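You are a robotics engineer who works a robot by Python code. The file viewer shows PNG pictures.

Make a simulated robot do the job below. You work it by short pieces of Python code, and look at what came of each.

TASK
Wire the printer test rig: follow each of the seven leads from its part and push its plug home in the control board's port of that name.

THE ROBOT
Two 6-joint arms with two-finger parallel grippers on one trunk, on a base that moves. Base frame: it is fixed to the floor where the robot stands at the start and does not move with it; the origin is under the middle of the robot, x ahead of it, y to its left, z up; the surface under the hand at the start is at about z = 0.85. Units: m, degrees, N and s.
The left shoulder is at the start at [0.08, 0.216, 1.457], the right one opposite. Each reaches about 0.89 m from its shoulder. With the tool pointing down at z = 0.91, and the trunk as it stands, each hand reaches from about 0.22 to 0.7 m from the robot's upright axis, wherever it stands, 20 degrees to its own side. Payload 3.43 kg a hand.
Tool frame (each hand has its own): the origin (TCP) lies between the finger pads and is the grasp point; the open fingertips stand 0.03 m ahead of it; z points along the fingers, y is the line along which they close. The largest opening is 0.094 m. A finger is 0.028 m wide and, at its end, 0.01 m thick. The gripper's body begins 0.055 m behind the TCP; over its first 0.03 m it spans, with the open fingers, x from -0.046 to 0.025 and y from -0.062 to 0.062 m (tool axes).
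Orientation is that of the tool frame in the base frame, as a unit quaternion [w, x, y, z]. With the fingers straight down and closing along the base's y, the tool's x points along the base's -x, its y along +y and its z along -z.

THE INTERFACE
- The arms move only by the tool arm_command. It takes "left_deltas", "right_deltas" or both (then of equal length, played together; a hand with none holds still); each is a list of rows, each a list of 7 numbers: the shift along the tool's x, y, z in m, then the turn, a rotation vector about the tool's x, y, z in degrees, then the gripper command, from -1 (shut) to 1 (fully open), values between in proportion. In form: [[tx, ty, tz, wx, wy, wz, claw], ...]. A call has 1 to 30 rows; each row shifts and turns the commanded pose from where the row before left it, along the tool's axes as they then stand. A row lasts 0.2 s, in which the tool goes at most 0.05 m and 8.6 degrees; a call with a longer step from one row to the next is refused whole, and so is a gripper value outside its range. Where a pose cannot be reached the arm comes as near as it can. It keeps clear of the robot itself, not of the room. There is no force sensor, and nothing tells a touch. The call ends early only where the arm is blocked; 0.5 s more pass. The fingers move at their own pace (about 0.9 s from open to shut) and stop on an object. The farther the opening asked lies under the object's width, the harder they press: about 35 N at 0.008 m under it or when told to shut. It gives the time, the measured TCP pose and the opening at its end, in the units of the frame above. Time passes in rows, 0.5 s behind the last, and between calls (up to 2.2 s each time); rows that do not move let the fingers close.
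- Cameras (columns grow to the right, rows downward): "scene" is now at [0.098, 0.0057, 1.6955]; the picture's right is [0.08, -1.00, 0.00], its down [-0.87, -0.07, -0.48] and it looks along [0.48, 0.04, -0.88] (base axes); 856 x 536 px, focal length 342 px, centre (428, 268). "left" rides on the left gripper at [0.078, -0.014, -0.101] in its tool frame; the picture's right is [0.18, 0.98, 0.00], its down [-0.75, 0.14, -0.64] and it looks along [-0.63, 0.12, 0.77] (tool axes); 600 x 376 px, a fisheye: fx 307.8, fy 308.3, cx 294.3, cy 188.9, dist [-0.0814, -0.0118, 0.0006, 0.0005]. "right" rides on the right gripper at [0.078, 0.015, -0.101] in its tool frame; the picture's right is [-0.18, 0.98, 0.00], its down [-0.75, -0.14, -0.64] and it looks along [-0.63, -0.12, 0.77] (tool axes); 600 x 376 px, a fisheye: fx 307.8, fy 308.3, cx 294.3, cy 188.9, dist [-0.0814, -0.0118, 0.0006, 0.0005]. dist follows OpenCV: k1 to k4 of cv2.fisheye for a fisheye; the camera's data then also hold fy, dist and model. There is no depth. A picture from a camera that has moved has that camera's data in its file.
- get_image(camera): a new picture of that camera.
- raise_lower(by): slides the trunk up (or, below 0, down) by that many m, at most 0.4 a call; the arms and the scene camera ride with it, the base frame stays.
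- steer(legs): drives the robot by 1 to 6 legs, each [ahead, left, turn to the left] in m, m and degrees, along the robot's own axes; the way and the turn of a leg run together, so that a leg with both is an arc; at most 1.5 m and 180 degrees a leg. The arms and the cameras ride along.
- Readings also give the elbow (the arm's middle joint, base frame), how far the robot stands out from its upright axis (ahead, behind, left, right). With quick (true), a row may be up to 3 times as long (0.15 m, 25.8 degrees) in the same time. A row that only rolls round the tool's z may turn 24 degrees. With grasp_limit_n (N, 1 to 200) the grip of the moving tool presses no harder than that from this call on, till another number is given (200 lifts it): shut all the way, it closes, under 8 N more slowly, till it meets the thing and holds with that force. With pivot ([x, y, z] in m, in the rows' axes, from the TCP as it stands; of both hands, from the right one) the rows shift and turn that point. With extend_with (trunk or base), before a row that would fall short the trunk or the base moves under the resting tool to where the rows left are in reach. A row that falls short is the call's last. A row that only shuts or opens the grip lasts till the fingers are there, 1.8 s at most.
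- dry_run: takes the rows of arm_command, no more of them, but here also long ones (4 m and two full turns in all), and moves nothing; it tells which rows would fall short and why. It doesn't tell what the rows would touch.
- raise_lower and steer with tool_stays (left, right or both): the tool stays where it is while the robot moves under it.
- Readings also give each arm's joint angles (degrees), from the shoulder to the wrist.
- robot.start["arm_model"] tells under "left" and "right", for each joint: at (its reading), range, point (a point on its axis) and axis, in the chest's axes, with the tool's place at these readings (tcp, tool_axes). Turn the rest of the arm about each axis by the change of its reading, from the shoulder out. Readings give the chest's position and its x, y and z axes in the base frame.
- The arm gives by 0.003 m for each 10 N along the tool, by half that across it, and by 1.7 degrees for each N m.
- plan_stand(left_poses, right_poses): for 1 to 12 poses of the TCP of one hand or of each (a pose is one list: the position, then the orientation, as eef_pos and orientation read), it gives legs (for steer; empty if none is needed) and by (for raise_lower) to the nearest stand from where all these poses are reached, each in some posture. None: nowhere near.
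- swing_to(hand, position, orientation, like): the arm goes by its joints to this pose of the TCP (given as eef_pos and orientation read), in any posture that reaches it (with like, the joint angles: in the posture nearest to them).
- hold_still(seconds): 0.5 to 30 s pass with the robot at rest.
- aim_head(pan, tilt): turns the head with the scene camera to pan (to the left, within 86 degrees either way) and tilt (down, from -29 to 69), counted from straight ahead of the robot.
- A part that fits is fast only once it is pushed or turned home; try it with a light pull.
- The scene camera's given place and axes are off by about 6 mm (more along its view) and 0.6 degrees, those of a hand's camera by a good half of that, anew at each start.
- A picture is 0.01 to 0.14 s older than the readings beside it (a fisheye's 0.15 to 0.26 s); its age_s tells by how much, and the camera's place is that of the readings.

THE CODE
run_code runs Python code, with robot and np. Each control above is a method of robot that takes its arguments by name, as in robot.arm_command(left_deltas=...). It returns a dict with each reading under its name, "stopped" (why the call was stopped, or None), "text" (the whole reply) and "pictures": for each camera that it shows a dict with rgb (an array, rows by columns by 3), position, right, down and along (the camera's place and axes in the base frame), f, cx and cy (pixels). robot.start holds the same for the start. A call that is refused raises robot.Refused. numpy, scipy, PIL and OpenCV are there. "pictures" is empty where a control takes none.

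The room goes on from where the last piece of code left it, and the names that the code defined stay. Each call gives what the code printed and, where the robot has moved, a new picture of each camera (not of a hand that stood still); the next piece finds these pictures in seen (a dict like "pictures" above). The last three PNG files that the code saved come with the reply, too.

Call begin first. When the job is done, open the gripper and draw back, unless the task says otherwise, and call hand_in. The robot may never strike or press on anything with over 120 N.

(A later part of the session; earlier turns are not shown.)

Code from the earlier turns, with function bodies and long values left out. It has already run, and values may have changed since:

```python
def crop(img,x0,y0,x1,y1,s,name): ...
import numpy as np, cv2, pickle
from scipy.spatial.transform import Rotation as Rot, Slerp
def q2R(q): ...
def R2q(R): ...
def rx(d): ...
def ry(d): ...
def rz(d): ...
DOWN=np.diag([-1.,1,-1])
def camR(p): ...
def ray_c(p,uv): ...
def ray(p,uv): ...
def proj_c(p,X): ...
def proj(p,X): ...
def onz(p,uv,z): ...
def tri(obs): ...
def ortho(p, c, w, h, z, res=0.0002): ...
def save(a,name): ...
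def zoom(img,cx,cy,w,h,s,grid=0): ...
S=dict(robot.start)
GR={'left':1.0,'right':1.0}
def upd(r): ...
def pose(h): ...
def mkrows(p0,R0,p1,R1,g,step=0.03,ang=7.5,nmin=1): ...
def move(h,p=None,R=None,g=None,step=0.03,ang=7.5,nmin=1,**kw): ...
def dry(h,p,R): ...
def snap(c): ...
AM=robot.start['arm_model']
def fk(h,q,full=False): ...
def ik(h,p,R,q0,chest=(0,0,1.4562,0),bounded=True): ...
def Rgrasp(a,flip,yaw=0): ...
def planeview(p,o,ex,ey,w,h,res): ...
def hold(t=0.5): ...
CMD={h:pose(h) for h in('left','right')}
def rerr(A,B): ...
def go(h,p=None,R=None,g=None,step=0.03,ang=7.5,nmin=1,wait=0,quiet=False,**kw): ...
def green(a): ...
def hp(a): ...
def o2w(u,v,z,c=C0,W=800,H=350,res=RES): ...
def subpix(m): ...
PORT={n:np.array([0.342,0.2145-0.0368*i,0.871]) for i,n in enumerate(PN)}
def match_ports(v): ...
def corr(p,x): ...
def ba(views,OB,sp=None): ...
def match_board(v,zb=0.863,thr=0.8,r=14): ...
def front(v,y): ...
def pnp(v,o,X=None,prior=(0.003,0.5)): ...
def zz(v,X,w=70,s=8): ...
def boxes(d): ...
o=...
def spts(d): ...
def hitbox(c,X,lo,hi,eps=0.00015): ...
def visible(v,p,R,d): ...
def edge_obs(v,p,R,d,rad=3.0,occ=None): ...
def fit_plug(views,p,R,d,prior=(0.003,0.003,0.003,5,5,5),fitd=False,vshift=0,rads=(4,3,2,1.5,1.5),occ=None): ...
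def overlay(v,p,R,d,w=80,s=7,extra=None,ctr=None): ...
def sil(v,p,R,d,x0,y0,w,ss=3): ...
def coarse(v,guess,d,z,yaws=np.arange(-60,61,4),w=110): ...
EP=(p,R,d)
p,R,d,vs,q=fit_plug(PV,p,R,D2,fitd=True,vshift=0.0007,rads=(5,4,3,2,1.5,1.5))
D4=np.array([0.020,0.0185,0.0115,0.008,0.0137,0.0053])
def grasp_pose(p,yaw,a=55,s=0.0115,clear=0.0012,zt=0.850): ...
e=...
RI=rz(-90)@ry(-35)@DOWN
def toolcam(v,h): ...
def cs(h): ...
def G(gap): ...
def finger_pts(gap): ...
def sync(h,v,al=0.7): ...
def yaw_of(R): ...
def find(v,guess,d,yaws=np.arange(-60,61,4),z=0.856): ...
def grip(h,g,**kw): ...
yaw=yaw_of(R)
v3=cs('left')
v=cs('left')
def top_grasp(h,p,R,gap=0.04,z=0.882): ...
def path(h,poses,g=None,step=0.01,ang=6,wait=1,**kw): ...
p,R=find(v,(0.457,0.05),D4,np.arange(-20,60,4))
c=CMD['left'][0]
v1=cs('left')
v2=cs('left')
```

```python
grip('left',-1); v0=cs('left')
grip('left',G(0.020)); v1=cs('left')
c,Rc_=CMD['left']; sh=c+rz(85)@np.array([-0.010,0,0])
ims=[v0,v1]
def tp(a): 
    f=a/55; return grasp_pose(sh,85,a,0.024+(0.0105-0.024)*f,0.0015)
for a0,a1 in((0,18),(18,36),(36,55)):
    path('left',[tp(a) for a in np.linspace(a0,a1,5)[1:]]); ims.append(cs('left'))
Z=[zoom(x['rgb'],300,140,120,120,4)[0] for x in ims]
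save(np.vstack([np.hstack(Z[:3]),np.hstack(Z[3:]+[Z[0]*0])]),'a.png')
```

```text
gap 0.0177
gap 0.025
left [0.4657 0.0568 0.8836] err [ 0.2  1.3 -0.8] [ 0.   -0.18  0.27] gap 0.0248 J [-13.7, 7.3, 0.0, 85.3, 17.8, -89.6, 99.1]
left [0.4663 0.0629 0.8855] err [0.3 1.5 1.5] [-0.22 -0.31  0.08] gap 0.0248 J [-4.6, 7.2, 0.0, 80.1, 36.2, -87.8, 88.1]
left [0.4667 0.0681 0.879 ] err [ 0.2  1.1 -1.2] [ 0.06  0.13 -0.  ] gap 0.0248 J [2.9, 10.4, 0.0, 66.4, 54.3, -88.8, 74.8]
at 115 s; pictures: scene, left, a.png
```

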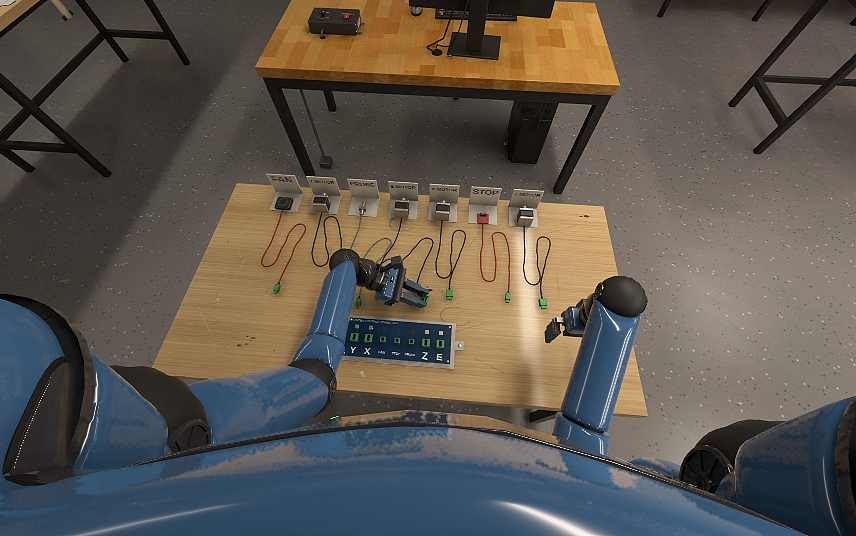

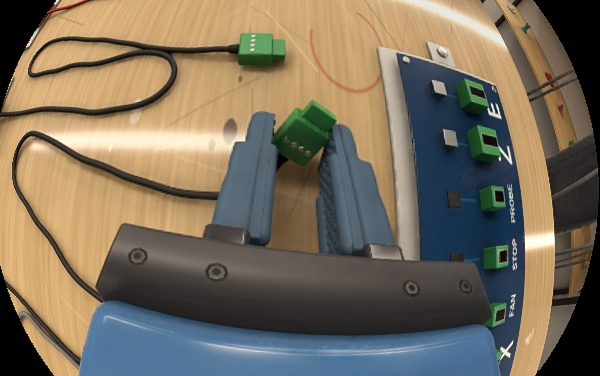

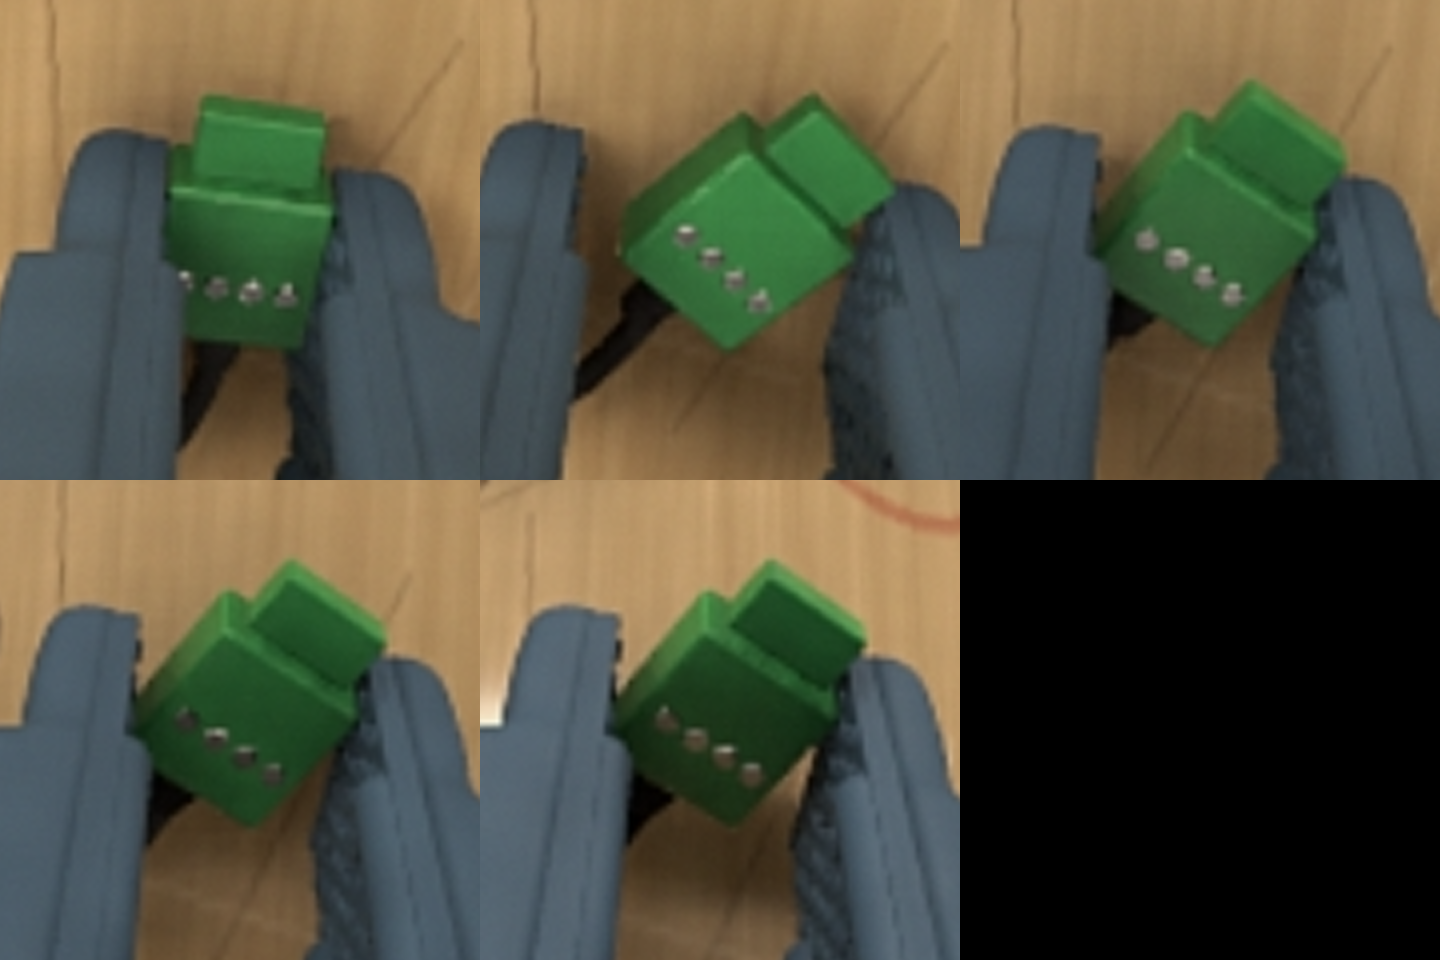

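```python
path('left',[tp(a) for a in np.linspace(55,0,10)[1:]])
c=CMD['left'][0]
path('left',[(c+[0,0,0.004],CMD['left'][1]),([0.45,0.05,0.885],rz(45)@DOWN),([0.45,0.05,0.8815],rz(45)@DOWN)])
grip('left',G(0.045))
go('left',[0.455,0.055,0.92],step=0.015,wait=2)
v=cs('left'); p,R=find(v,(0.445,0.05),D4,np.arange(-20,70,4)); PL={'E':(p,R)}
save(overlay(v,p,R,D4),'a.png')
def P7(p,R): return [float(x) for x in p]+R2q(R)
for a in(45,50,55):
    gp,gR=grasp_pose(p,yaw_of(R),a)
    r=robot.plan_stand(left_poses=[P7(gp,gR),P7(gp+[0,0,0.02],gR)]); print(a,r['text'])
gp,gR=grasp_pose((0.505,0.30),0,50)
r=robot.plan_stand(left_poses=[P7(gp,gR),P7(gp+[0,0,0.01],gR)]); print(r['text'])
```

```text
left [0.4665 0.05   0.8814] err [ 1.5  0.  -0.1] [ 0.23 -0.25  0.06] gap 0.0248 J [-23.3, 10.1, 0.0, 83.0, -0.3, -93.0, 108.4]
left [0.45   0.0512 0.8803] err [ 0.   1.2 -1.2] [0.17 0.19 0.43] gap 0.0247 J [-24.0, 8.0, 0.0, 85.6, -0.1, -93.7, 69.3]
gap 0.0445
left [0.4569 0.0559 0.9205] err [1.9 0.9 0.5] [0.17 0.19 0.43] gap 0.0445 J [-23.2, 8.6, 0.0, 91.9, -0.1, -100.7, 68.5]
plug [0.4401 0.0426 0.856 ] yaw 25.6 fit (0.27, 142) sil 0.09
45 legs: [[0.075, 0.225, 0.0], [0.0, 0.0, -15.0]]
by: -0.1
50 legs: None
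by: None
55 legs: None
by: None
legs: None
by: None
at 123 s; pictures: scene, left, a.png
```

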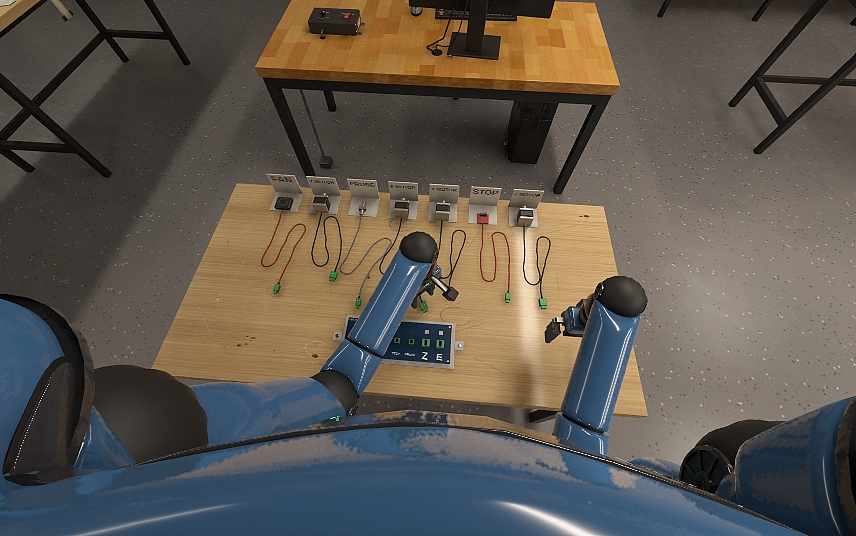

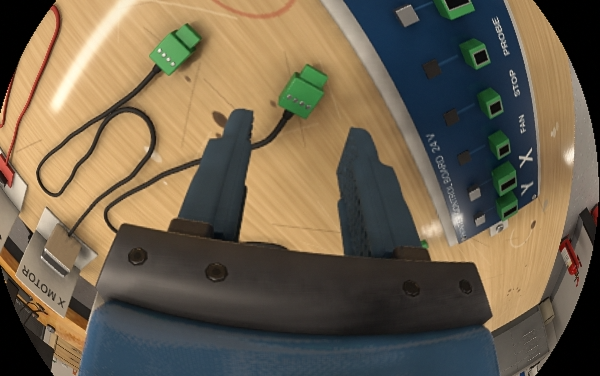

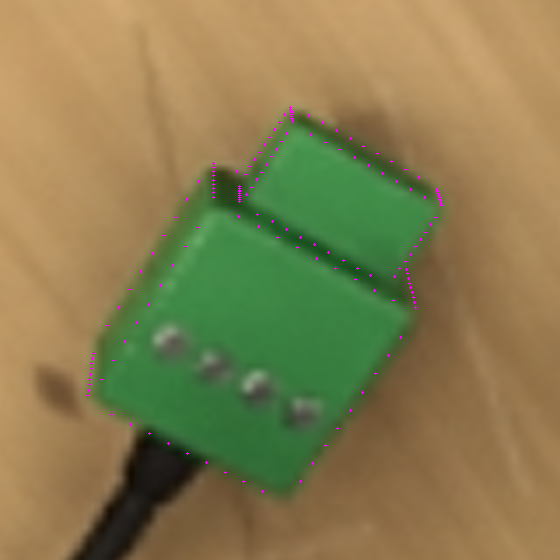

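```python
def reach(h,p,R):
    p0,R0=CMD[h]
    t=robot.dry_run(**{h+'_deltas':mkrows(p0,R0,np.array(p,float),R,GR[h],0.05,12)})['text']; return t
for p,R in [([0.30,-0.25,0.93],rz(100)@DOWN),([0.30,-0.2,0.93],rz(90)@ry(-20)@DOWN),([0.30,-0.15,0.93],rz(100)@ry(-30)@DOWN)]:
    print(reach('right',p,R))
go('right',[0.30,-0.25,0.93],rz(100)@DOWN,wait=2)
v=cs('right'); save(planeview(v,[0.1,0,0.6],[1,0,0],[0,0,-1],1.0,1.2,0.0012),'a.png')
```

```text
every row is in reach
every row is in reach
every row is in reach
right [ 0.3016 -0.2486  0.9307] err [1.6 1.4 0.7] [-0.21 -0.42 -0.02] gap 0.0943 J [8.5, -21.1, 0.0, 123.2, -0.2, -101.7, -108.6]
at 127 s; pictures: scene, right, a.png
```

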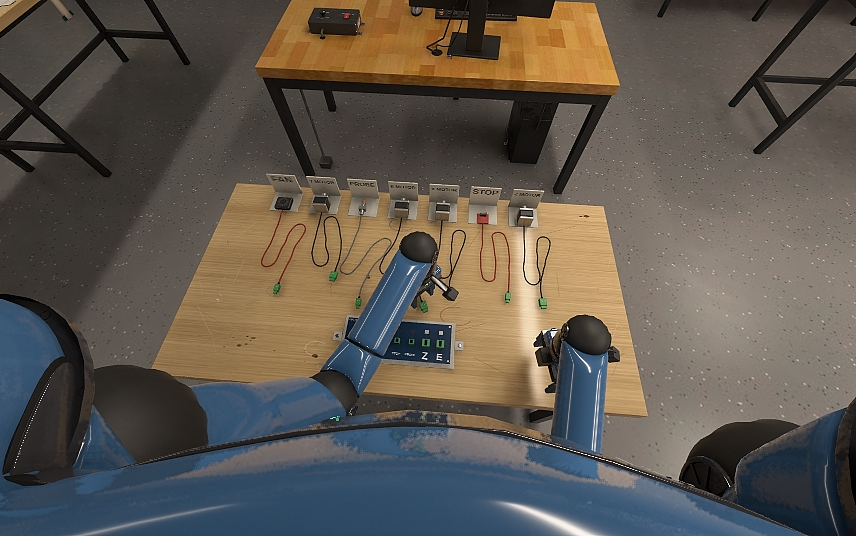

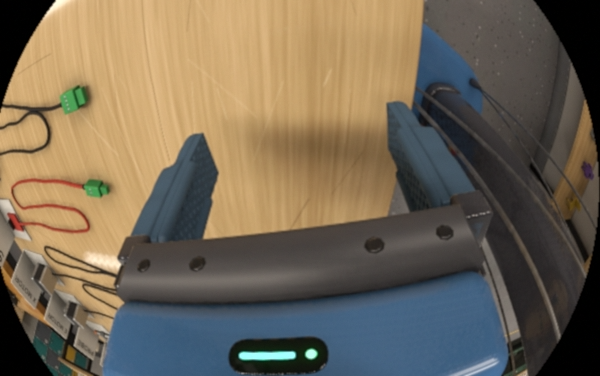

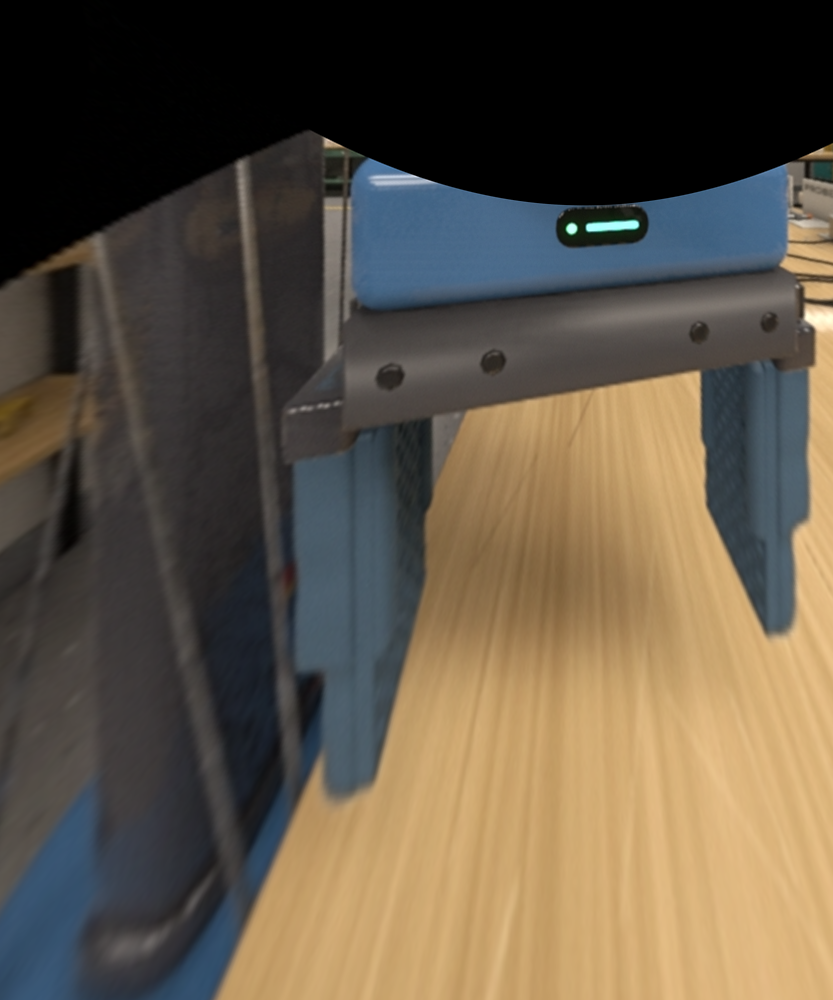

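```python
go('right',[0.36,-0.40,0.97],rz(30)@DOWN,quiet=True)
go('left',[0.42,0.42,0.97],DOWN,quiet=True)
def steer(legs,**kw):
    r=upd(robot.steer(legs=legs,**kw)); print('base',S['robot x, y, heading'],S['chest position'],S['stands out'],r['stopped'])
    for h in CMD: CMD[h]=pose(h)
    return r
steer([[-0.35,0,0]])
s1=snap('scene')
save(ortho(s1,(0.45,0.1),1.6,0.9,0.0,0.0012),'a.png')
```

```text
base [-0.3534, 0.0016, 0.1] [-0.3578, -0.0, 1.456] [0.469, 0.338, 0.472, 0.461] None
at 134 s; pictures: scene, right, left, a.png
```

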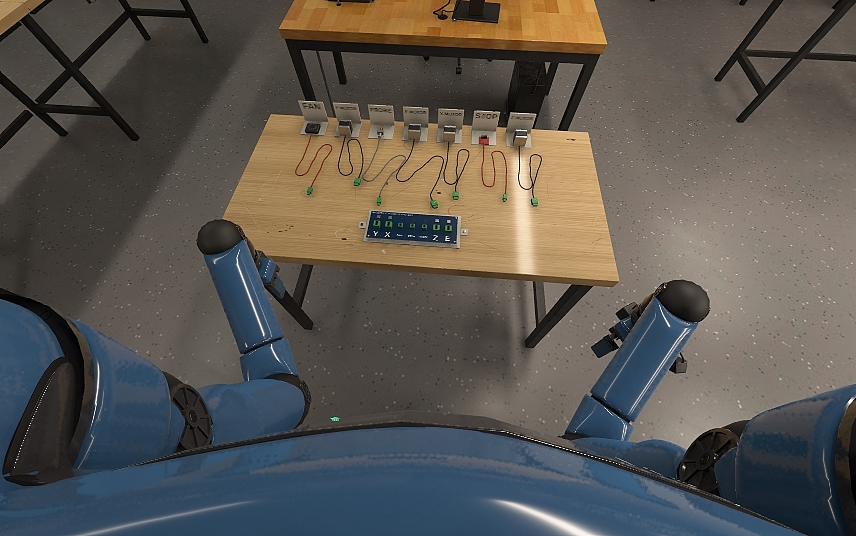

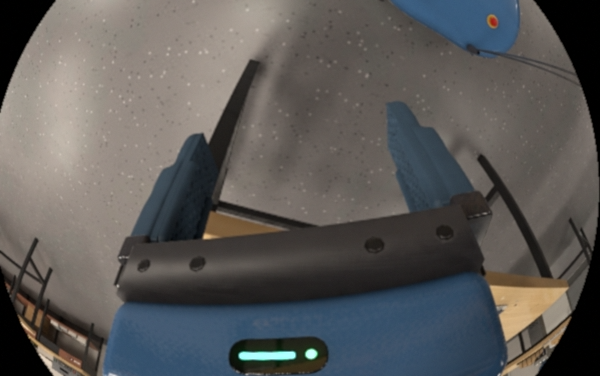

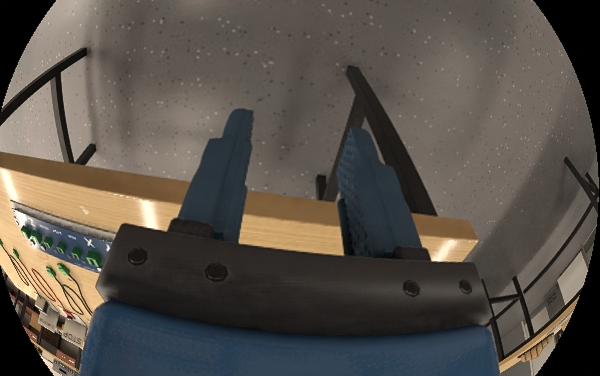

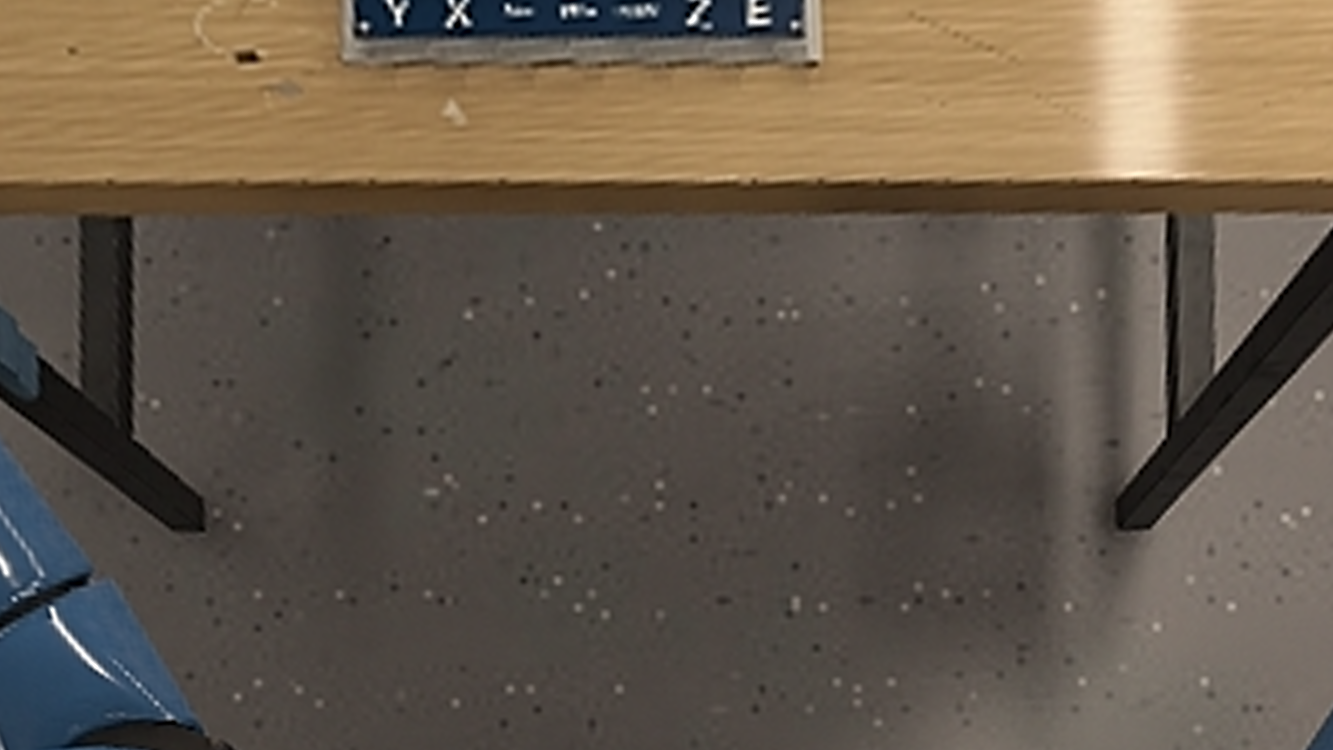

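```python
m=AM['left']; pt=np.array(m['point']); L1=np.linalg.norm(pt[3]-pt[1]); L2=np.linalg.norm(pt[5]-pt[3]); print(L1,L2)
def quick(h,p,R,base):
    # returns elbow bend off straight, |J6| approx
    sgn=1 if h=='left' else -1
    sh=np.array(base[:3])+rz(base[3])@np.array([0.0798,sgn*0.2156,0]); w=np.array(p)-0.205*R[:,2]
    d=w-sh; D=np.linalg.norm(d)
    if D>=L1+L2: return -1,180
    bend=np.pi-np.arccos((L1**2+L2**2-D**2)/(2*L1*L2)); r=np.hypot(d[0],d[1]); th=np.arctan2(r,-d[2])
    al=np.arccos((L2**2+D**2-L1**2)/(2*L2*D)); b=th+al+OFF
    f=np.array([np.sin(b)*d[0]/r,np.sin(b)*d[1]/r,-np.cos(b)])
    return np.degrees(bend),np.degrees(np.arccos(f@R[:,2]))
OFF=0
OFF=np.radians(114.54-quick('left',np.array(m['tcp'])+[0,0,1.456],DOWN,(0,0,1.456,0))[1]); print(np.degrees(OFF))
gp,gR=grasp_pose((0.455,0.05),75); print(quick('left',gp,gR,(0,0,1.4562,0)))
def stands(h,p,yaw,a,top=4,xs=np.arange(0,0.161,0.02),ys=np.arange(-0.1,0.31,0.02),zs=np.arange(1.36,1.501,0.02),hd=0):
    gp,gR=grasp_pose(p,yaw,a); out=[]
    for bx in xs:
        for by in ys:
            for cz in zs:
                b1,j1=quick(h,gp,gR,(bx,by,cz,hd)); b2,j2=quick(h,gp+[0,0,0.02],gR,(bx,by,cz,hd))
                out.append((min(b1-22,(115-j2)*1.5),bx,by,cz,b1,j1,j2))
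    out.sort(reverse=True); return np.array(out[:top])
GU={'E':((0.44,0.043),25.6),'Z':((0.472,-0.27),0),'PROBE':((0.435,0.221),2),'STOP':((0.482,-0.177),-3),'FAN':((0.455,0.445),-8),'X':((0.478,-0.02),0),'Y':((0.505,0.303),0)}
for n,(p,yaw) in GU.items():
    for a in(50,55):
        print(n,a,stands('left',p,yaw,a,1).round(2),stands('left',p,yaw,a,1,xs=[0.10]).round(2))
for bx in(0,0.05,0.1,0.15):
  for by in(-0.1,0,0.15):
    print(bx,by,[np.round(quick('left',PORT[n]+[0,0.02,0.05],RI,(bx,by,1.456,0))) for n in('E','STOP','Y')])
```

```text
0.36433613600629844 0.31976349072400373
6.594937335376471
(np.float64(47.49673874451403), np.float64(95.59169143009197))
E 50 [[ 19.06   0.16   0.24   1.42  41.27  99.23 102.29]] [[ 12.47   0.1    0.24   1.38  34.7  103.48 106.69]]
E 55 [[ 15.22   0.16   0.22   1.42  39.25 101.87 104.85]] [[  8.82   0.1    0.22   1.38  32.24 105.92 109.12]]
Z 50 [[ -3.07   0.16  -0.1    1.38  18.93 111.01 116.09]] [[-97.5   0.1   0.3   1.5  -1.  180.  180. ]]
Z 55 [[-10.67   0.16  -0.1    1.36  11.33 112.44 118.56]] [[-97.5   0.1   0.3   1.5  -1.  180.  180. ]]
PROBE 50 [[  4.99   0.16   0.26   1.5   27.64 106.43 111.67]] [[ -0.96   0.1    0.16   1.5   22.24 109.26 115.64]]
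PROBE 55 [[ -0.52   0.16   0.3    1.46  22.87 110.01 115.35]] [[ -6.87   0.1    0.16   1.48  16.73 112.32 119.58]]
STOP 50 [[ -2.73   0.16  -0.1    1.44  20.09 110.98 116.82]] [[-10.44   0.1   -0.1    1.38  14.36 115.59 121.96]]
STOP 55 [[ -9.     0.16  -0.1    1.42  13.   112.99 119.96]] [[-23.     0.1   -0.1    1.36  -1.   180.   123.75]]
FAN 50 [[  4.53   0.16  -0.08   1.46  29.76 107.46 111.98]] [[ -1.24   0.1   -0.04   1.44  22.81 110.49 115.83]]
FAN 55 [[  0.87   0.16  -0.02   1.48  22.87 108.85 114.41]] [[ -6.13   0.1   -0.1    1.38  16.99 113.74 119.09]]
X 50 [[  0.14   0.16   0.     1.48  22.26 108.95 114.91]] [[ -6.88   0.1   -0.02   1.44  15.12 111.8  118.83]]
X 55 [[ -5.44   0.16   0.     1.46  16.88 111.92 118.63]] [[-12.     0.1   -0.08   1.44  10.27 114.45 123.  ]]
Y 50 [[ -1.95   0.16  -0.04   1.5   20.05 109.42 116.27]] [[ -8.6    0.1    0.14   1.46  14.69 112.98 120.73]]
Y 55 [[ -8.7    0.16  -0.1    1.46  13.3  112.48 120.24]] [[-15.38   0.1   -0.04   1.42   6.72 115.63 125.25]]
0 -0.1 [array([99., 98.]), array([ 95., 110.]), array([ 85., 118.])]
0 0 [array([97., 86.]), array([98., 98.]), array([ 94., 111.])]
0 0.15 [array([85., 74.]), array([95., 82.]), array([98., 93.])]
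0.05 -0.1 [array([105.,  96.]), array([101., 112.]), array([ 91., 121.])]
0.05 0 [array([103.,  82.]), array([104.,  97.]), array([100., 113.])]
0.05 0.15 [array([91., 72.]), array([101.,  78.]), array([104.,  91.])]
0.1 -0.1 [array([109.,  95.]), array([105., 114.]), array([ 96., 124.])]
0.1 0 [array([108.,  77.]), array([109.,  96.]), array([105., 115.])]
0.1 0.15 [array([96., 68.]), array([105.,  73.]), array([109.,  87.])]
0.15 -0.1 [array([113.,  92.]), array([109., 116.]), array([ 99., 127.])]
0.15 0 [array([111.,  69.]), array([113.,  94.]), array([108., 118.])]
0.15 0.15 [array([99., 65.]), array([109.,  66.]), array([113.,  82.])]
at 134 s; pictures: none, as the robot has not moved
```

```python
def base(): 
    c=S['chest position']; ax=np.array(S['chest axes']); return (c[0],c[1],c[2],np.degrees(np.arctan2(ax[0][1],ax[0][0])))
def lift(by,**kw):
    r=upd(robot.raise_lower(by=by,**kw)); print('chest',S['chest position'],r['stopped'])
    for h in CMD: CMD[h]=pose(h)
def drive(x,y,hd=0,**kw):
    b=base(); d=rz(-b[3])@np.array([x-b[0],y-b[1],0]); return steer([[float(d[0]),float(d[1]),0]]+([[0,0,float(hd-b[3])]] if abs(hd-b[3])>1.5 else []),**kw)
b=base(); print(b)
go('left',[b[0]+0.38,0.10,1.04],ry(-30)@DOWN)
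go('right',[b[0]+0.36,-0.42,1.04],ry(-30)@DOWN)
drive(-0.1,0.23); drive(0.12,0.23)
print(stands('left',PL['E'][0],25.6,55,4,xs=[base()[0]],ys=[base()[1]],zs=np.arange(1.36,1.5,0.01)))
```

```text
(-0.3578, -0.0, 1.456, np.float64(0.16615729479470026))
left [0.0268 0.0998 1.0391] err [ 4.6 -0.2 -0.9] [-0.14  0.45  0.08] gap 0.0445 J [-30.3, -16.4, 0.0, 134.8, -14.3, -92.2, 26.3]
right [ 0.0041 -0.4196  1.0403] err [1.9 0.4 0.3] [-0.03 -0.13  0.11] gap 0.0943 J [49.8, -9.9, 0.0, 129.4, 22.8, -98.3, -42.3]
base [-0.1021, 0.2296, 0.3] [-0.0978, 0.2309, 1.4558] [0.407, 0.35, 0.324, 0.482] None
base [0.123, 0.2275, 0.6] [0.1249, 0.2273, 1.4557] [0.407, 0.369, 0.323, 0.483] None
[[ 11.1083   0.1249   0.2273   1.39    35.9818 104.5776 107.5944]
 [ 10.5069   0.1249   0.2273   1.4     32.5069 102.8912 106.1362]
 [  9.0441   0.1249   0.2273   1.38    39.1098 106.1362 108.9706]
 [  7.0842   0.1249   0.2273   1.37    41.9668 107.5944 110.2772]]
at 145 s; pictures: scene, right, left
```

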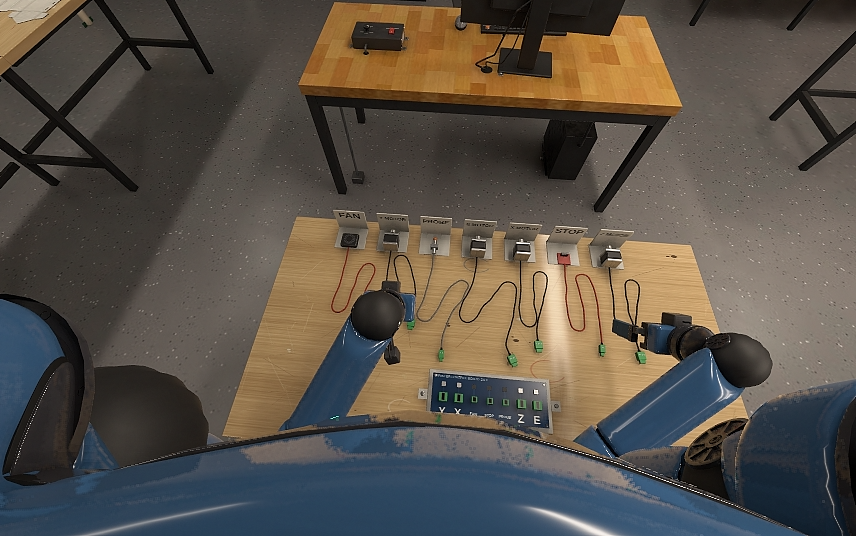

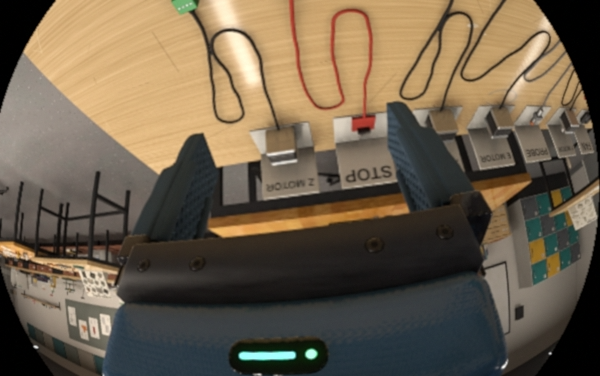

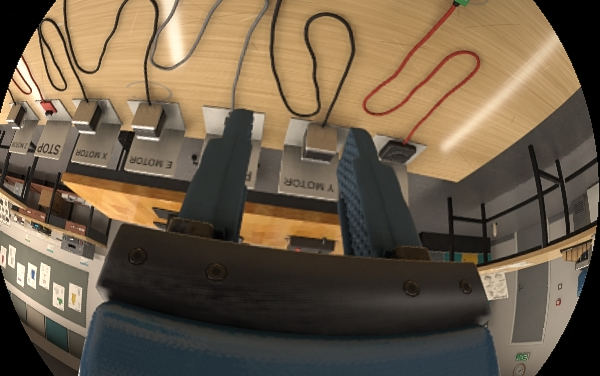

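```python
lift(-0.06)
p,R=PL['E']; yaw=yaw_of(R)
gp,gR=grasp_pose(p,yaw,55)
print(reach('left',[0.47,0.08,0.95],rz(yaw)@ry(10)@DOWN))
go('left',[0.47,0.08,0.95],rz(yaw)@ry(10)@DOWN,g=G(0.04))
print(reach('left',gp+[0,0,0.025],gR))
go('left',gp+[0,0,0.025],gR,wait=2)
v=cs('left'); print(v['tcp']-CMD['left'][0],rerr(CMD['left'][1],v['Rt']))
sync('left',v,0.9)
p,R=find(v,p,D4,np.arange(0,50,4))
o={**match_board(v),**match_ports(v)}; q,d,e=pnp(v,o); print(list(o),d[:3]*1000,np.degrees(d[3:]),e)
save(overlay(v,p,R,D4),'a.png')
```

```text
chest [0.1226, 0.2288, 1.3961] None
left hand would fall short: row 5 (row 5: joint 5 at its end (1 is at the shoulder); short by 0.031 m and 6.0 degrees; another posture of the arm reaches the last pose; with extend_with the robot looks for a place from which the rows are in reach)
time: 147.9
left_eef_pos: [0.4799, 0.1546, 0.9568]
left_orientation: [0.019, -0.159, 0.987, -0.016]
left_finger_gap: 0.0397
left_joint angles: [-47.0, 9.3, 0.0, 108.6, -0.8, -115.2, 64.4]
left_elbow: [0.2656, 0.3792, 1.0444]
left hand out of reach, approached as far as the arm can: row 7 (row 7: joint 5 at its end (1 is at the shoulder); short by 0.019 m and 4.0 degrees)
right_eef_pos: [0.4825, -0
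left [0.4799 0.1546 0.9568] err [ 9.9 74.6  6.8] [  2.44 -11.81  -7.06] gap 0.0397 J [-47.0, 9.3, 0.0, 108.6, -0.8, -115.2, 64.4]
Traceback (most recent call last):
  File "code25", line 6, in <module>
    go('left',[0.47,0.08,0.95],rz(yaw)@ry(10)@DOWN,g=G(0.04))
    ~~^^^^^^^^^^^^^^^^^^^^^^^^^^^^^^^^^^^^^^^^^^^^^^^^^^^^^^^
  File "code6", line 20, in go
    if not ok: raise RuntimeError('move not completed')
               ^^^^^^^^^^^^^^^^^^^^^^^^^^^^^^^^^^^^^^^^
RuntimeError: move not completed
at 148 s; pictures: scene, right, left
```

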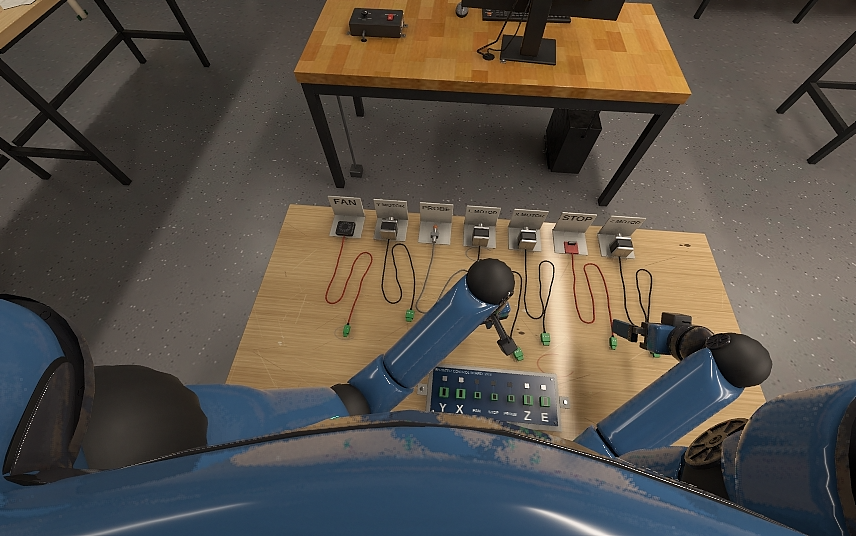

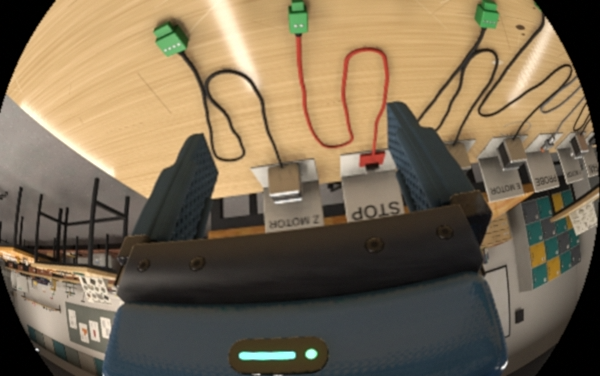

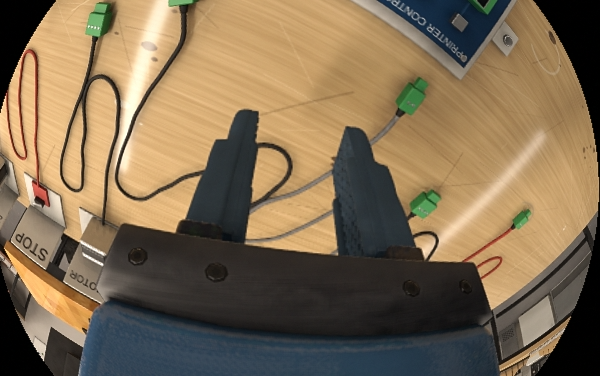

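```python
def path(h,poses,g=None,step=0.01,ang=6,wait=1,check=True,quiet=False,**kw):
    if g is not None: GR[h]=g
    p0,R0=CMD[h]; rows=[]
    for p,R in poses:
        rows+=mkrows(p0,R0,np.array(p,float),R,GR[h],step,ang); p0,R0=np.array(p,float),R
    rows+=[[0,0,0,0,0,0,GR[h]]]*wait; ok=True
    for i in range(0,len(rows),30):
        if check:
            t=robot.dry_run(**{h+'_deltas':rows[i:i+30]})['text']
            if 'every row is in reach' not in t:
                if i: CMD[h]=pose(h)
                raise RuntimeError('dry run: '+t)
        r=upd(robot.arm_command(**{h+'_deltas':rows[i:i+30]},**kw))
        if r['stopped'] or 'short' in r['text']: ok=False; print([l for l in r['text'].split('\n') if 'short' in l or 'stop' in l]); break
    p1,R1=pose(h); CMD[h]=(p0,R0) if ok else (p1,R1)
    if not quiet or not ok: print(h,p1,'err',np.round((p1-p0)*1000,1),np.round(rerr(R0,R1),2),'gap',S[h+'_finger_gap'],'J',S[h+'_joint angles'])
    if not ok: raise RuntimeError('path not completed')
def go(h,p=None,R=None,g=None,step=0.03,ang=7.5,wait=0,quiet=False,**kw):
    path(h,[(CMD[h][0] if p is None else p,CMD[h][1] if R is None else R)],g,step,ang,wait,quiet=quiet,**kw)
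def fkw(h,q,b):
    p,R=fk(h,q); return np.array(b[:3])+rz(b[3])@p,rz(b[3])@R
KEY=np.array([[0.014,0.03,0.03],[-0.014,0.03,0.03],[0.014,-0.03,0.03],[-0.014,-0.03,0.03],[-0.046,0.062,-0.055],[-0.046,-0.062,-0.055],[0.1,0,-0.09],[0.11,0,-0.13]])
def lowest(p,R): return (KEY@R.T+p)[:,2].min()
def jposes(h,p,R,n=10,zmin=None,q6=None):
    b=base(); p0,R0=CMD[h]; p=np.array(p,float)
    q0,e0=ik(h,p0,R0,S[h+'_joint angles'],b)
    best=None
    for d6 in ((0,120,-120) if q6 is None else (q6-q0[6],)):
        g=q0.copy(); g[6]+=d6; g[3]=max(g[3],50); g[5]=min(g[5],-60); q1,e=ik(h,p,R,g,b)
        if best is None or e<best[1]-1e-4: best=(q1,e)
    q1,e=best
    if e>0.01: raise RuntimeError('no ik %s %.3f'%(q1.round(),e))
    out=[]
    for t in np.linspace(0,1,n+1)[1:-1]:
        a,B=fkw(h,q0+(q1-q0)*t,b)
        if zmin is not None:
            z=min(zmin,lowest(p0,R0)+0.25*t,lowest(p,R)+0.25*(1-t)); a[2]+=max(0,z-lowest(a,B))
        out.append((a,B))
    out.append((p,R)); print('q1',q1.round(),'lowest',np.array([lowest(*o) for o in out]).round(3))
    return out
def jgo(h,p,R,g=None,zmin=0.89,wait=2,n=10,step=0.03,ang=8,**kw): path(h,jposes(h,p,R,n,zmin),g,step,ang,wait,**kw)
jgo('left',gp+[0,0,0.025],gR)
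v=cs('left'); print(v['tcp']-CMD['left'][0],rerr(CMD['left'][1],v['Rt']))
sync('left',v,0.9)
p,R=find(v,p,D4,np.arange(0,50,4))
o={**match_board(v),**match_ports(v)}; q,d,e=pnp(v,o); print(list(o),d[:3]*1000,np.degrees(d[3:]),e)
save(overlay(v,p,R,D4),'a.png')
```

```text
q1 [ -38.   30.    0.   52.   50. -107.   67.] lowest [0.91  0.896 0.89  0.89  0.89  0.89  0.89  0.89  0.89  0.876]
left [0.4638 0.0543 0.9061] err [-1.6 -0.4  1.2] [-0.16  0.04 -0.1 ] gap 0.0397 J [-37.9, 29.7, 0.0, 52.8, 49.9, -107.2, 67.5]
[-0.0022 -0.0004  0.0011] [-0.1152  0.0182 -0.0595]
plug [0.4392 0.0422 0.856 ] yaw 24.7 fit (0.22, 92) sil 0.12
['tY', 'tX', 'tFAN', 'tSTOP', 'tPROBE', 'tZ', 'tE', 'tPRINTER', 'tCONTROL', 'tBOARD', 't24V'] [ 0.5068 -0.1314  0.7353] [ 0.1848 -0.1388  0.0029] 0.055712681084165376
at 150 s; pictures: scene, left, a.png
```

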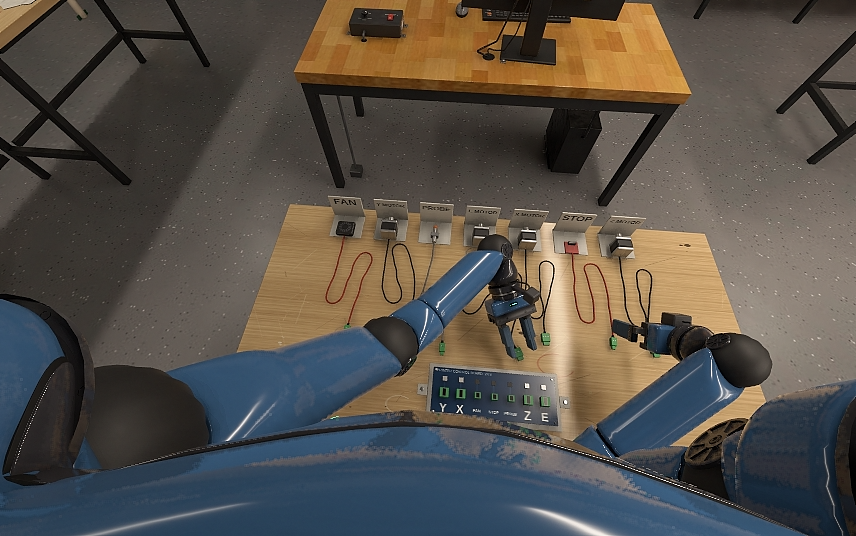

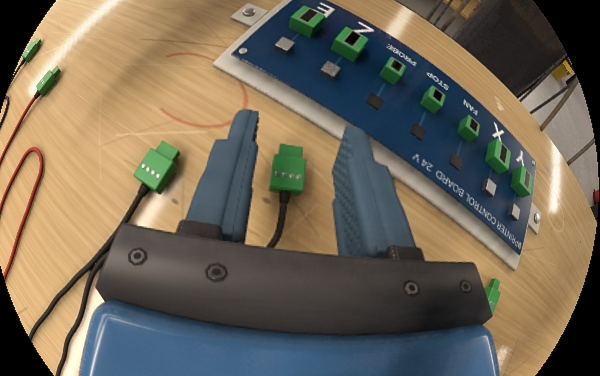

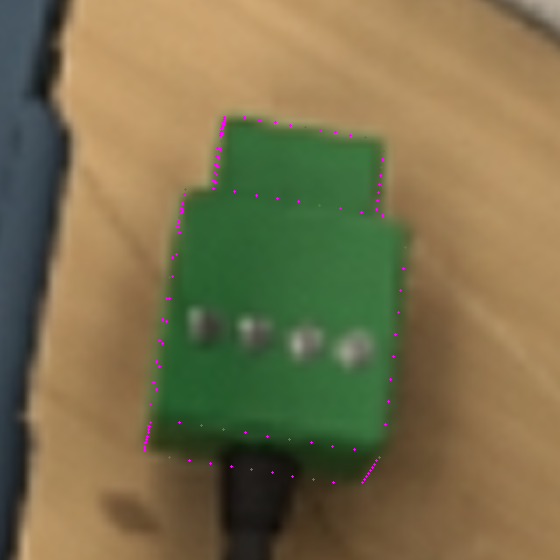

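```python
def occ_fingers(gap,tcp=None,Rt=None):
    def f(v,Xw):
        c=v['position']; X=Xw
        if tcp is not None: c=Rt.T@(c-tcp); X=(Xw-tcp)@Rt
        o=np.zeros(len(X),bool)
        for sg in(1,-1):
            ys=sorted([sg*(gap/2-0.0006),sg*(gap/2+0.011)])
            o|=hitbox(c,X,np.array([-0.0145,ys[0],-0.06]),np.array([0.0145,ys[1],0.031]),0)
            ys=sorted([sg*(gap/2-0.0015),sg*(gap/2+0.018)])
            o|=hitbox(c,X,np.array([-0.0145,ys[0],-0.06]),np.array([0.0145,ys[1],0.004]),0)
        return o
    return f
gp,gR=grasp_pose(p,yaw_of(R),55,0.0115,0.001)
go('left',gp+[0,0,0.012],gR,step=0.008,quiet=True)
go('left',gp,gR,step=0.004,wait=2)
v1=cs('left'); p1,R1=find(v1,p,D4,np.arange(0,50,4))
pin=v1['Rt'].T@(p1-v1['tcp']); Rin=v1['Rt'].T@R1; print('in hand before',pin*1000,'wanted',gR.T@(p-gp)*1000)
grip('left',-1); v2=cs('left')
go('left',gp+[0,0,0.02],step=0.008,wait=2); v3=cs('left')
def inhand(v,pin,Rin,d,prior=(0.002,0.002,0.001,2,5,2)):
    tv=toolcam(v,v['h'])
    pin=np.array([pin[0],0,pin[2]])
    p,R,_,_,q=fit_plug([tv],pin,Rin,d,prior=prior,rads=(4,3,2,1.5),occ=occ_fingers(d[1]))
    print('in hand',(p*1000).round(1),'nose dir',R[:,0].round(3),'tilt',round(np.degrees(np.arctan2(R[2,0],R[0,0])),1),'w',R[:,1].round(3),q)
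    return p,R,overlay(tv,p,R,d)
pa,Ra,i2=inhand(v2,pin,Rin,D4); pb,Rb,i3=inhand(v3,pa,Ra,D4)
save(np.hstack([overlay(v1,p1,R1,D4),i2,i3]),'a.png')
```

```text
left [0.4658 0.0559 0.8782] err [ 1.1  2.  -1.5] [-0.12  0.26 -0.03] gap 0.0397 J [-37.8, 33.2, 0.0, 41.7, 48.2, -103.0, 61.0]
plug [0.4399 0.043  0.856 ] yaw 24.7 fit (0.41, 101) sil 0.17
in hand before [-2.3595 -0.7964 36.168 ] wanted [-3.3036  0.     36.5492]
gap 0.0176
left [0.4643 0.056  0.8979] err [-0.4  2.1 -1.8] [ 0.05 -0.02 -0.1 ] gap 0.0176 J [-38.0, 31.0, 0.0, 49.3, 48.9, -106.4, 65.2]
in hand [-2.3 -0.1 36.1] nose dir [ 0.527 -0.006  0.85 ] tilt 58.2 w [-0.01 -1.   -0.  ] (0.22, 47)
in hand [-2.3 -0.1 36.2] nose dir [ 0.523 -0.005  0.852] tilt 58.5 w [-0.018 -1.     0.005] (0.15, 45)
at 155 s; pictures: scene, left, a.png
```

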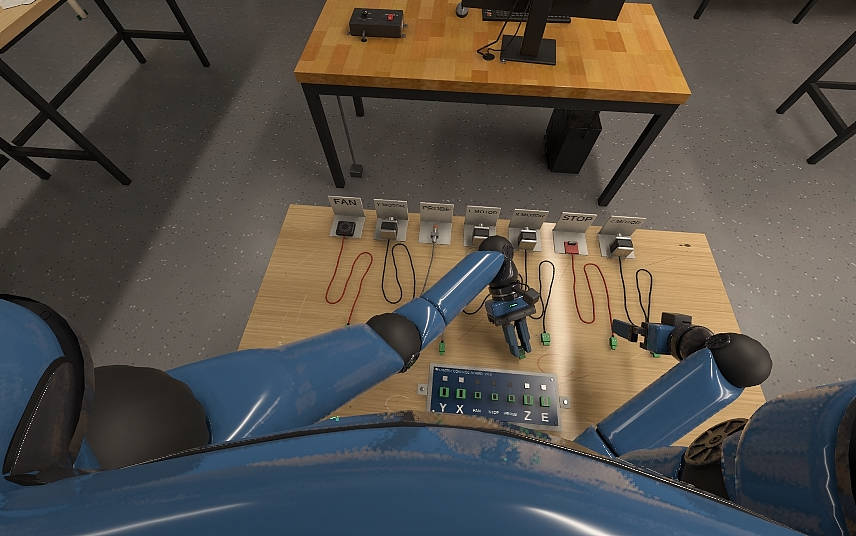

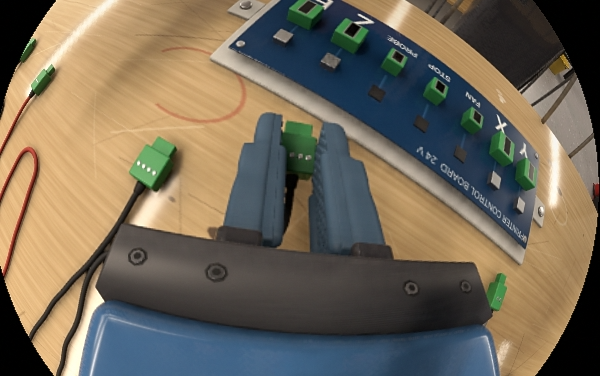

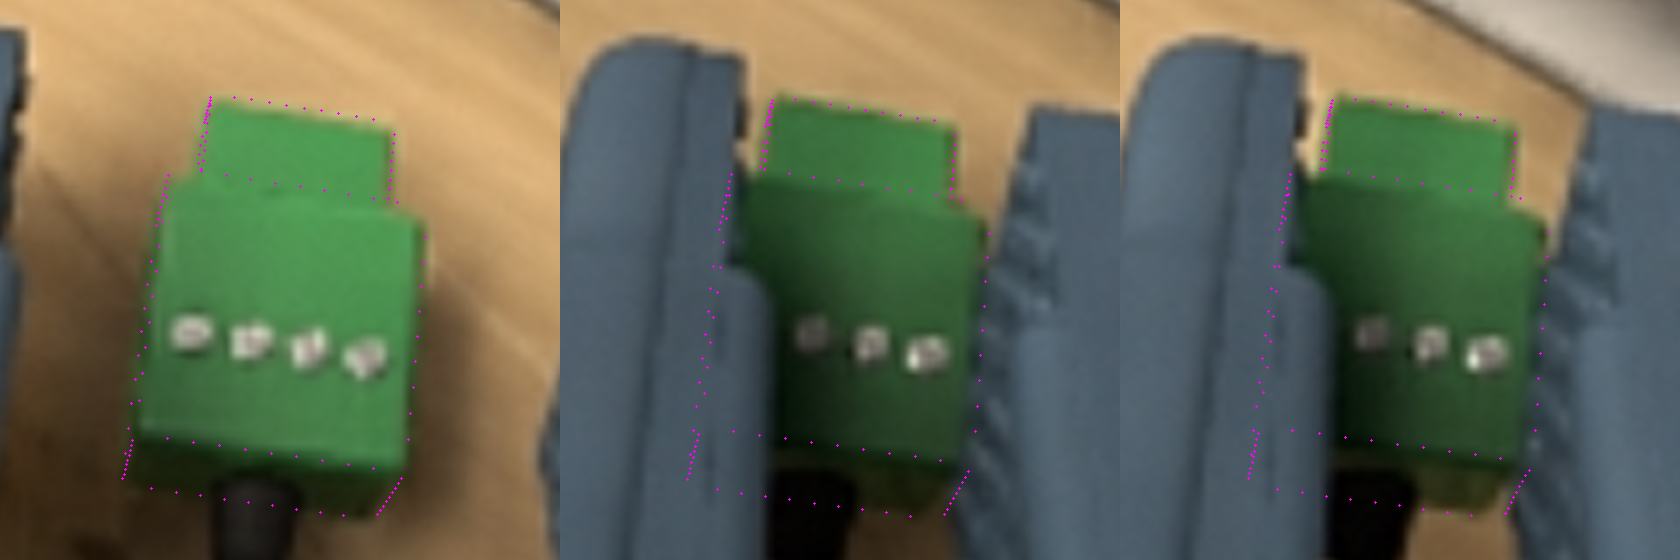

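```python
RP=np.array([[0,0,-1.],[-1,0,0],[0,1,0]]).T
def tool_for(plug_p,pin,Rin,RPw=RP):
    Rt=RPw@Rin.T; return np.array(plug_p)-Rt@pin,Rt
def clean(Rin,tilt=None):
    t=np.degrees(np.arctan2(Rin[2,0],Rin[0,0])) if tilt is None else tilt
    n=np.array([np.cos(np.radians(t)),0,np.sin(np.radians(t))]); w=np.array([0,-1.,0]); return np.stack([n,w,np.cross(n,w)],1)
IN=(pb*np.array([1,0,1]),clean(Rb,56.5))
tp_,tR=tool_for(PORT['E']+[0,0,0.045],*IN); print(tp_,tR)
go('left',gp+[0,0,0.05],step=0.015)
jgo('left',tp_,tR,zmin=0.91)
drive(0.0,0.03,tool_stays='left'); lift(0.06,tool_stays='left')
print(S['left_eef_pos'],S['right_eef_pos'],S['left_joint angles'])
```

```text
[0.3434 0.018  0.9509] [[ 0.      1.      0.    ]
 [ 0.8339  0.     -0.5519]
 [-0.5519  0.     -0.8339]]
left [0.466  0.0553 0.9289] err [ 1.3  1.4 -0.8] [ 0.07 -0.12 -0.09] gap 0.0176 J [-38.0, 29.5, 0.0, 57.6, 50.6, -110.7, 70.6]
q1 [-66.  -0.   0. 113.  13. -82. -23.] lowest [0.91  0.91  0.91  0.91  0.91  0.91  0.91  0.91  0.91  0.918]
Traceback (most recent call last):
  File "code28", line 11, in <module>
    jgo('left',tp_,tR,zmin=0.91)
    ~~~^^^^^^^^^^^^^^^^^^^^^^^^^
  File "code26", line 42, in jgo
    def jgo(h,p,R,g=None,zmin=0.89,wait=2,n=10,step=0.03,ang=8,**kw): path(h,jposes(h,p,R,n,zmin),g,step,ang,wait,**kw)
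                                                                      ~~~~^^^^^^^^^^^^^^^^^^^^^^^^^^^^^^^^^^^^^^^^^^^^^
  File "code26", line 13, in path
    raise RuntimeError('dry run: '+t)
RuntimeError: dry run: left hand would fall short: row 15, 16, 17, 18, 19, 20 (row 15: the arm would meet the robot's body; short by 0.006 m and 7.0 degrees; no clear posture reaches the last pose from here; it does with the base -0.1 m ahead and 0.0 to the left; it does with the tool turned by [-11.0, 9.0, -6.0] degrees about the base axes; with extend_with the robot looks for a place from which the rows are in reach)
at 155 s; pictures: scene, left
```

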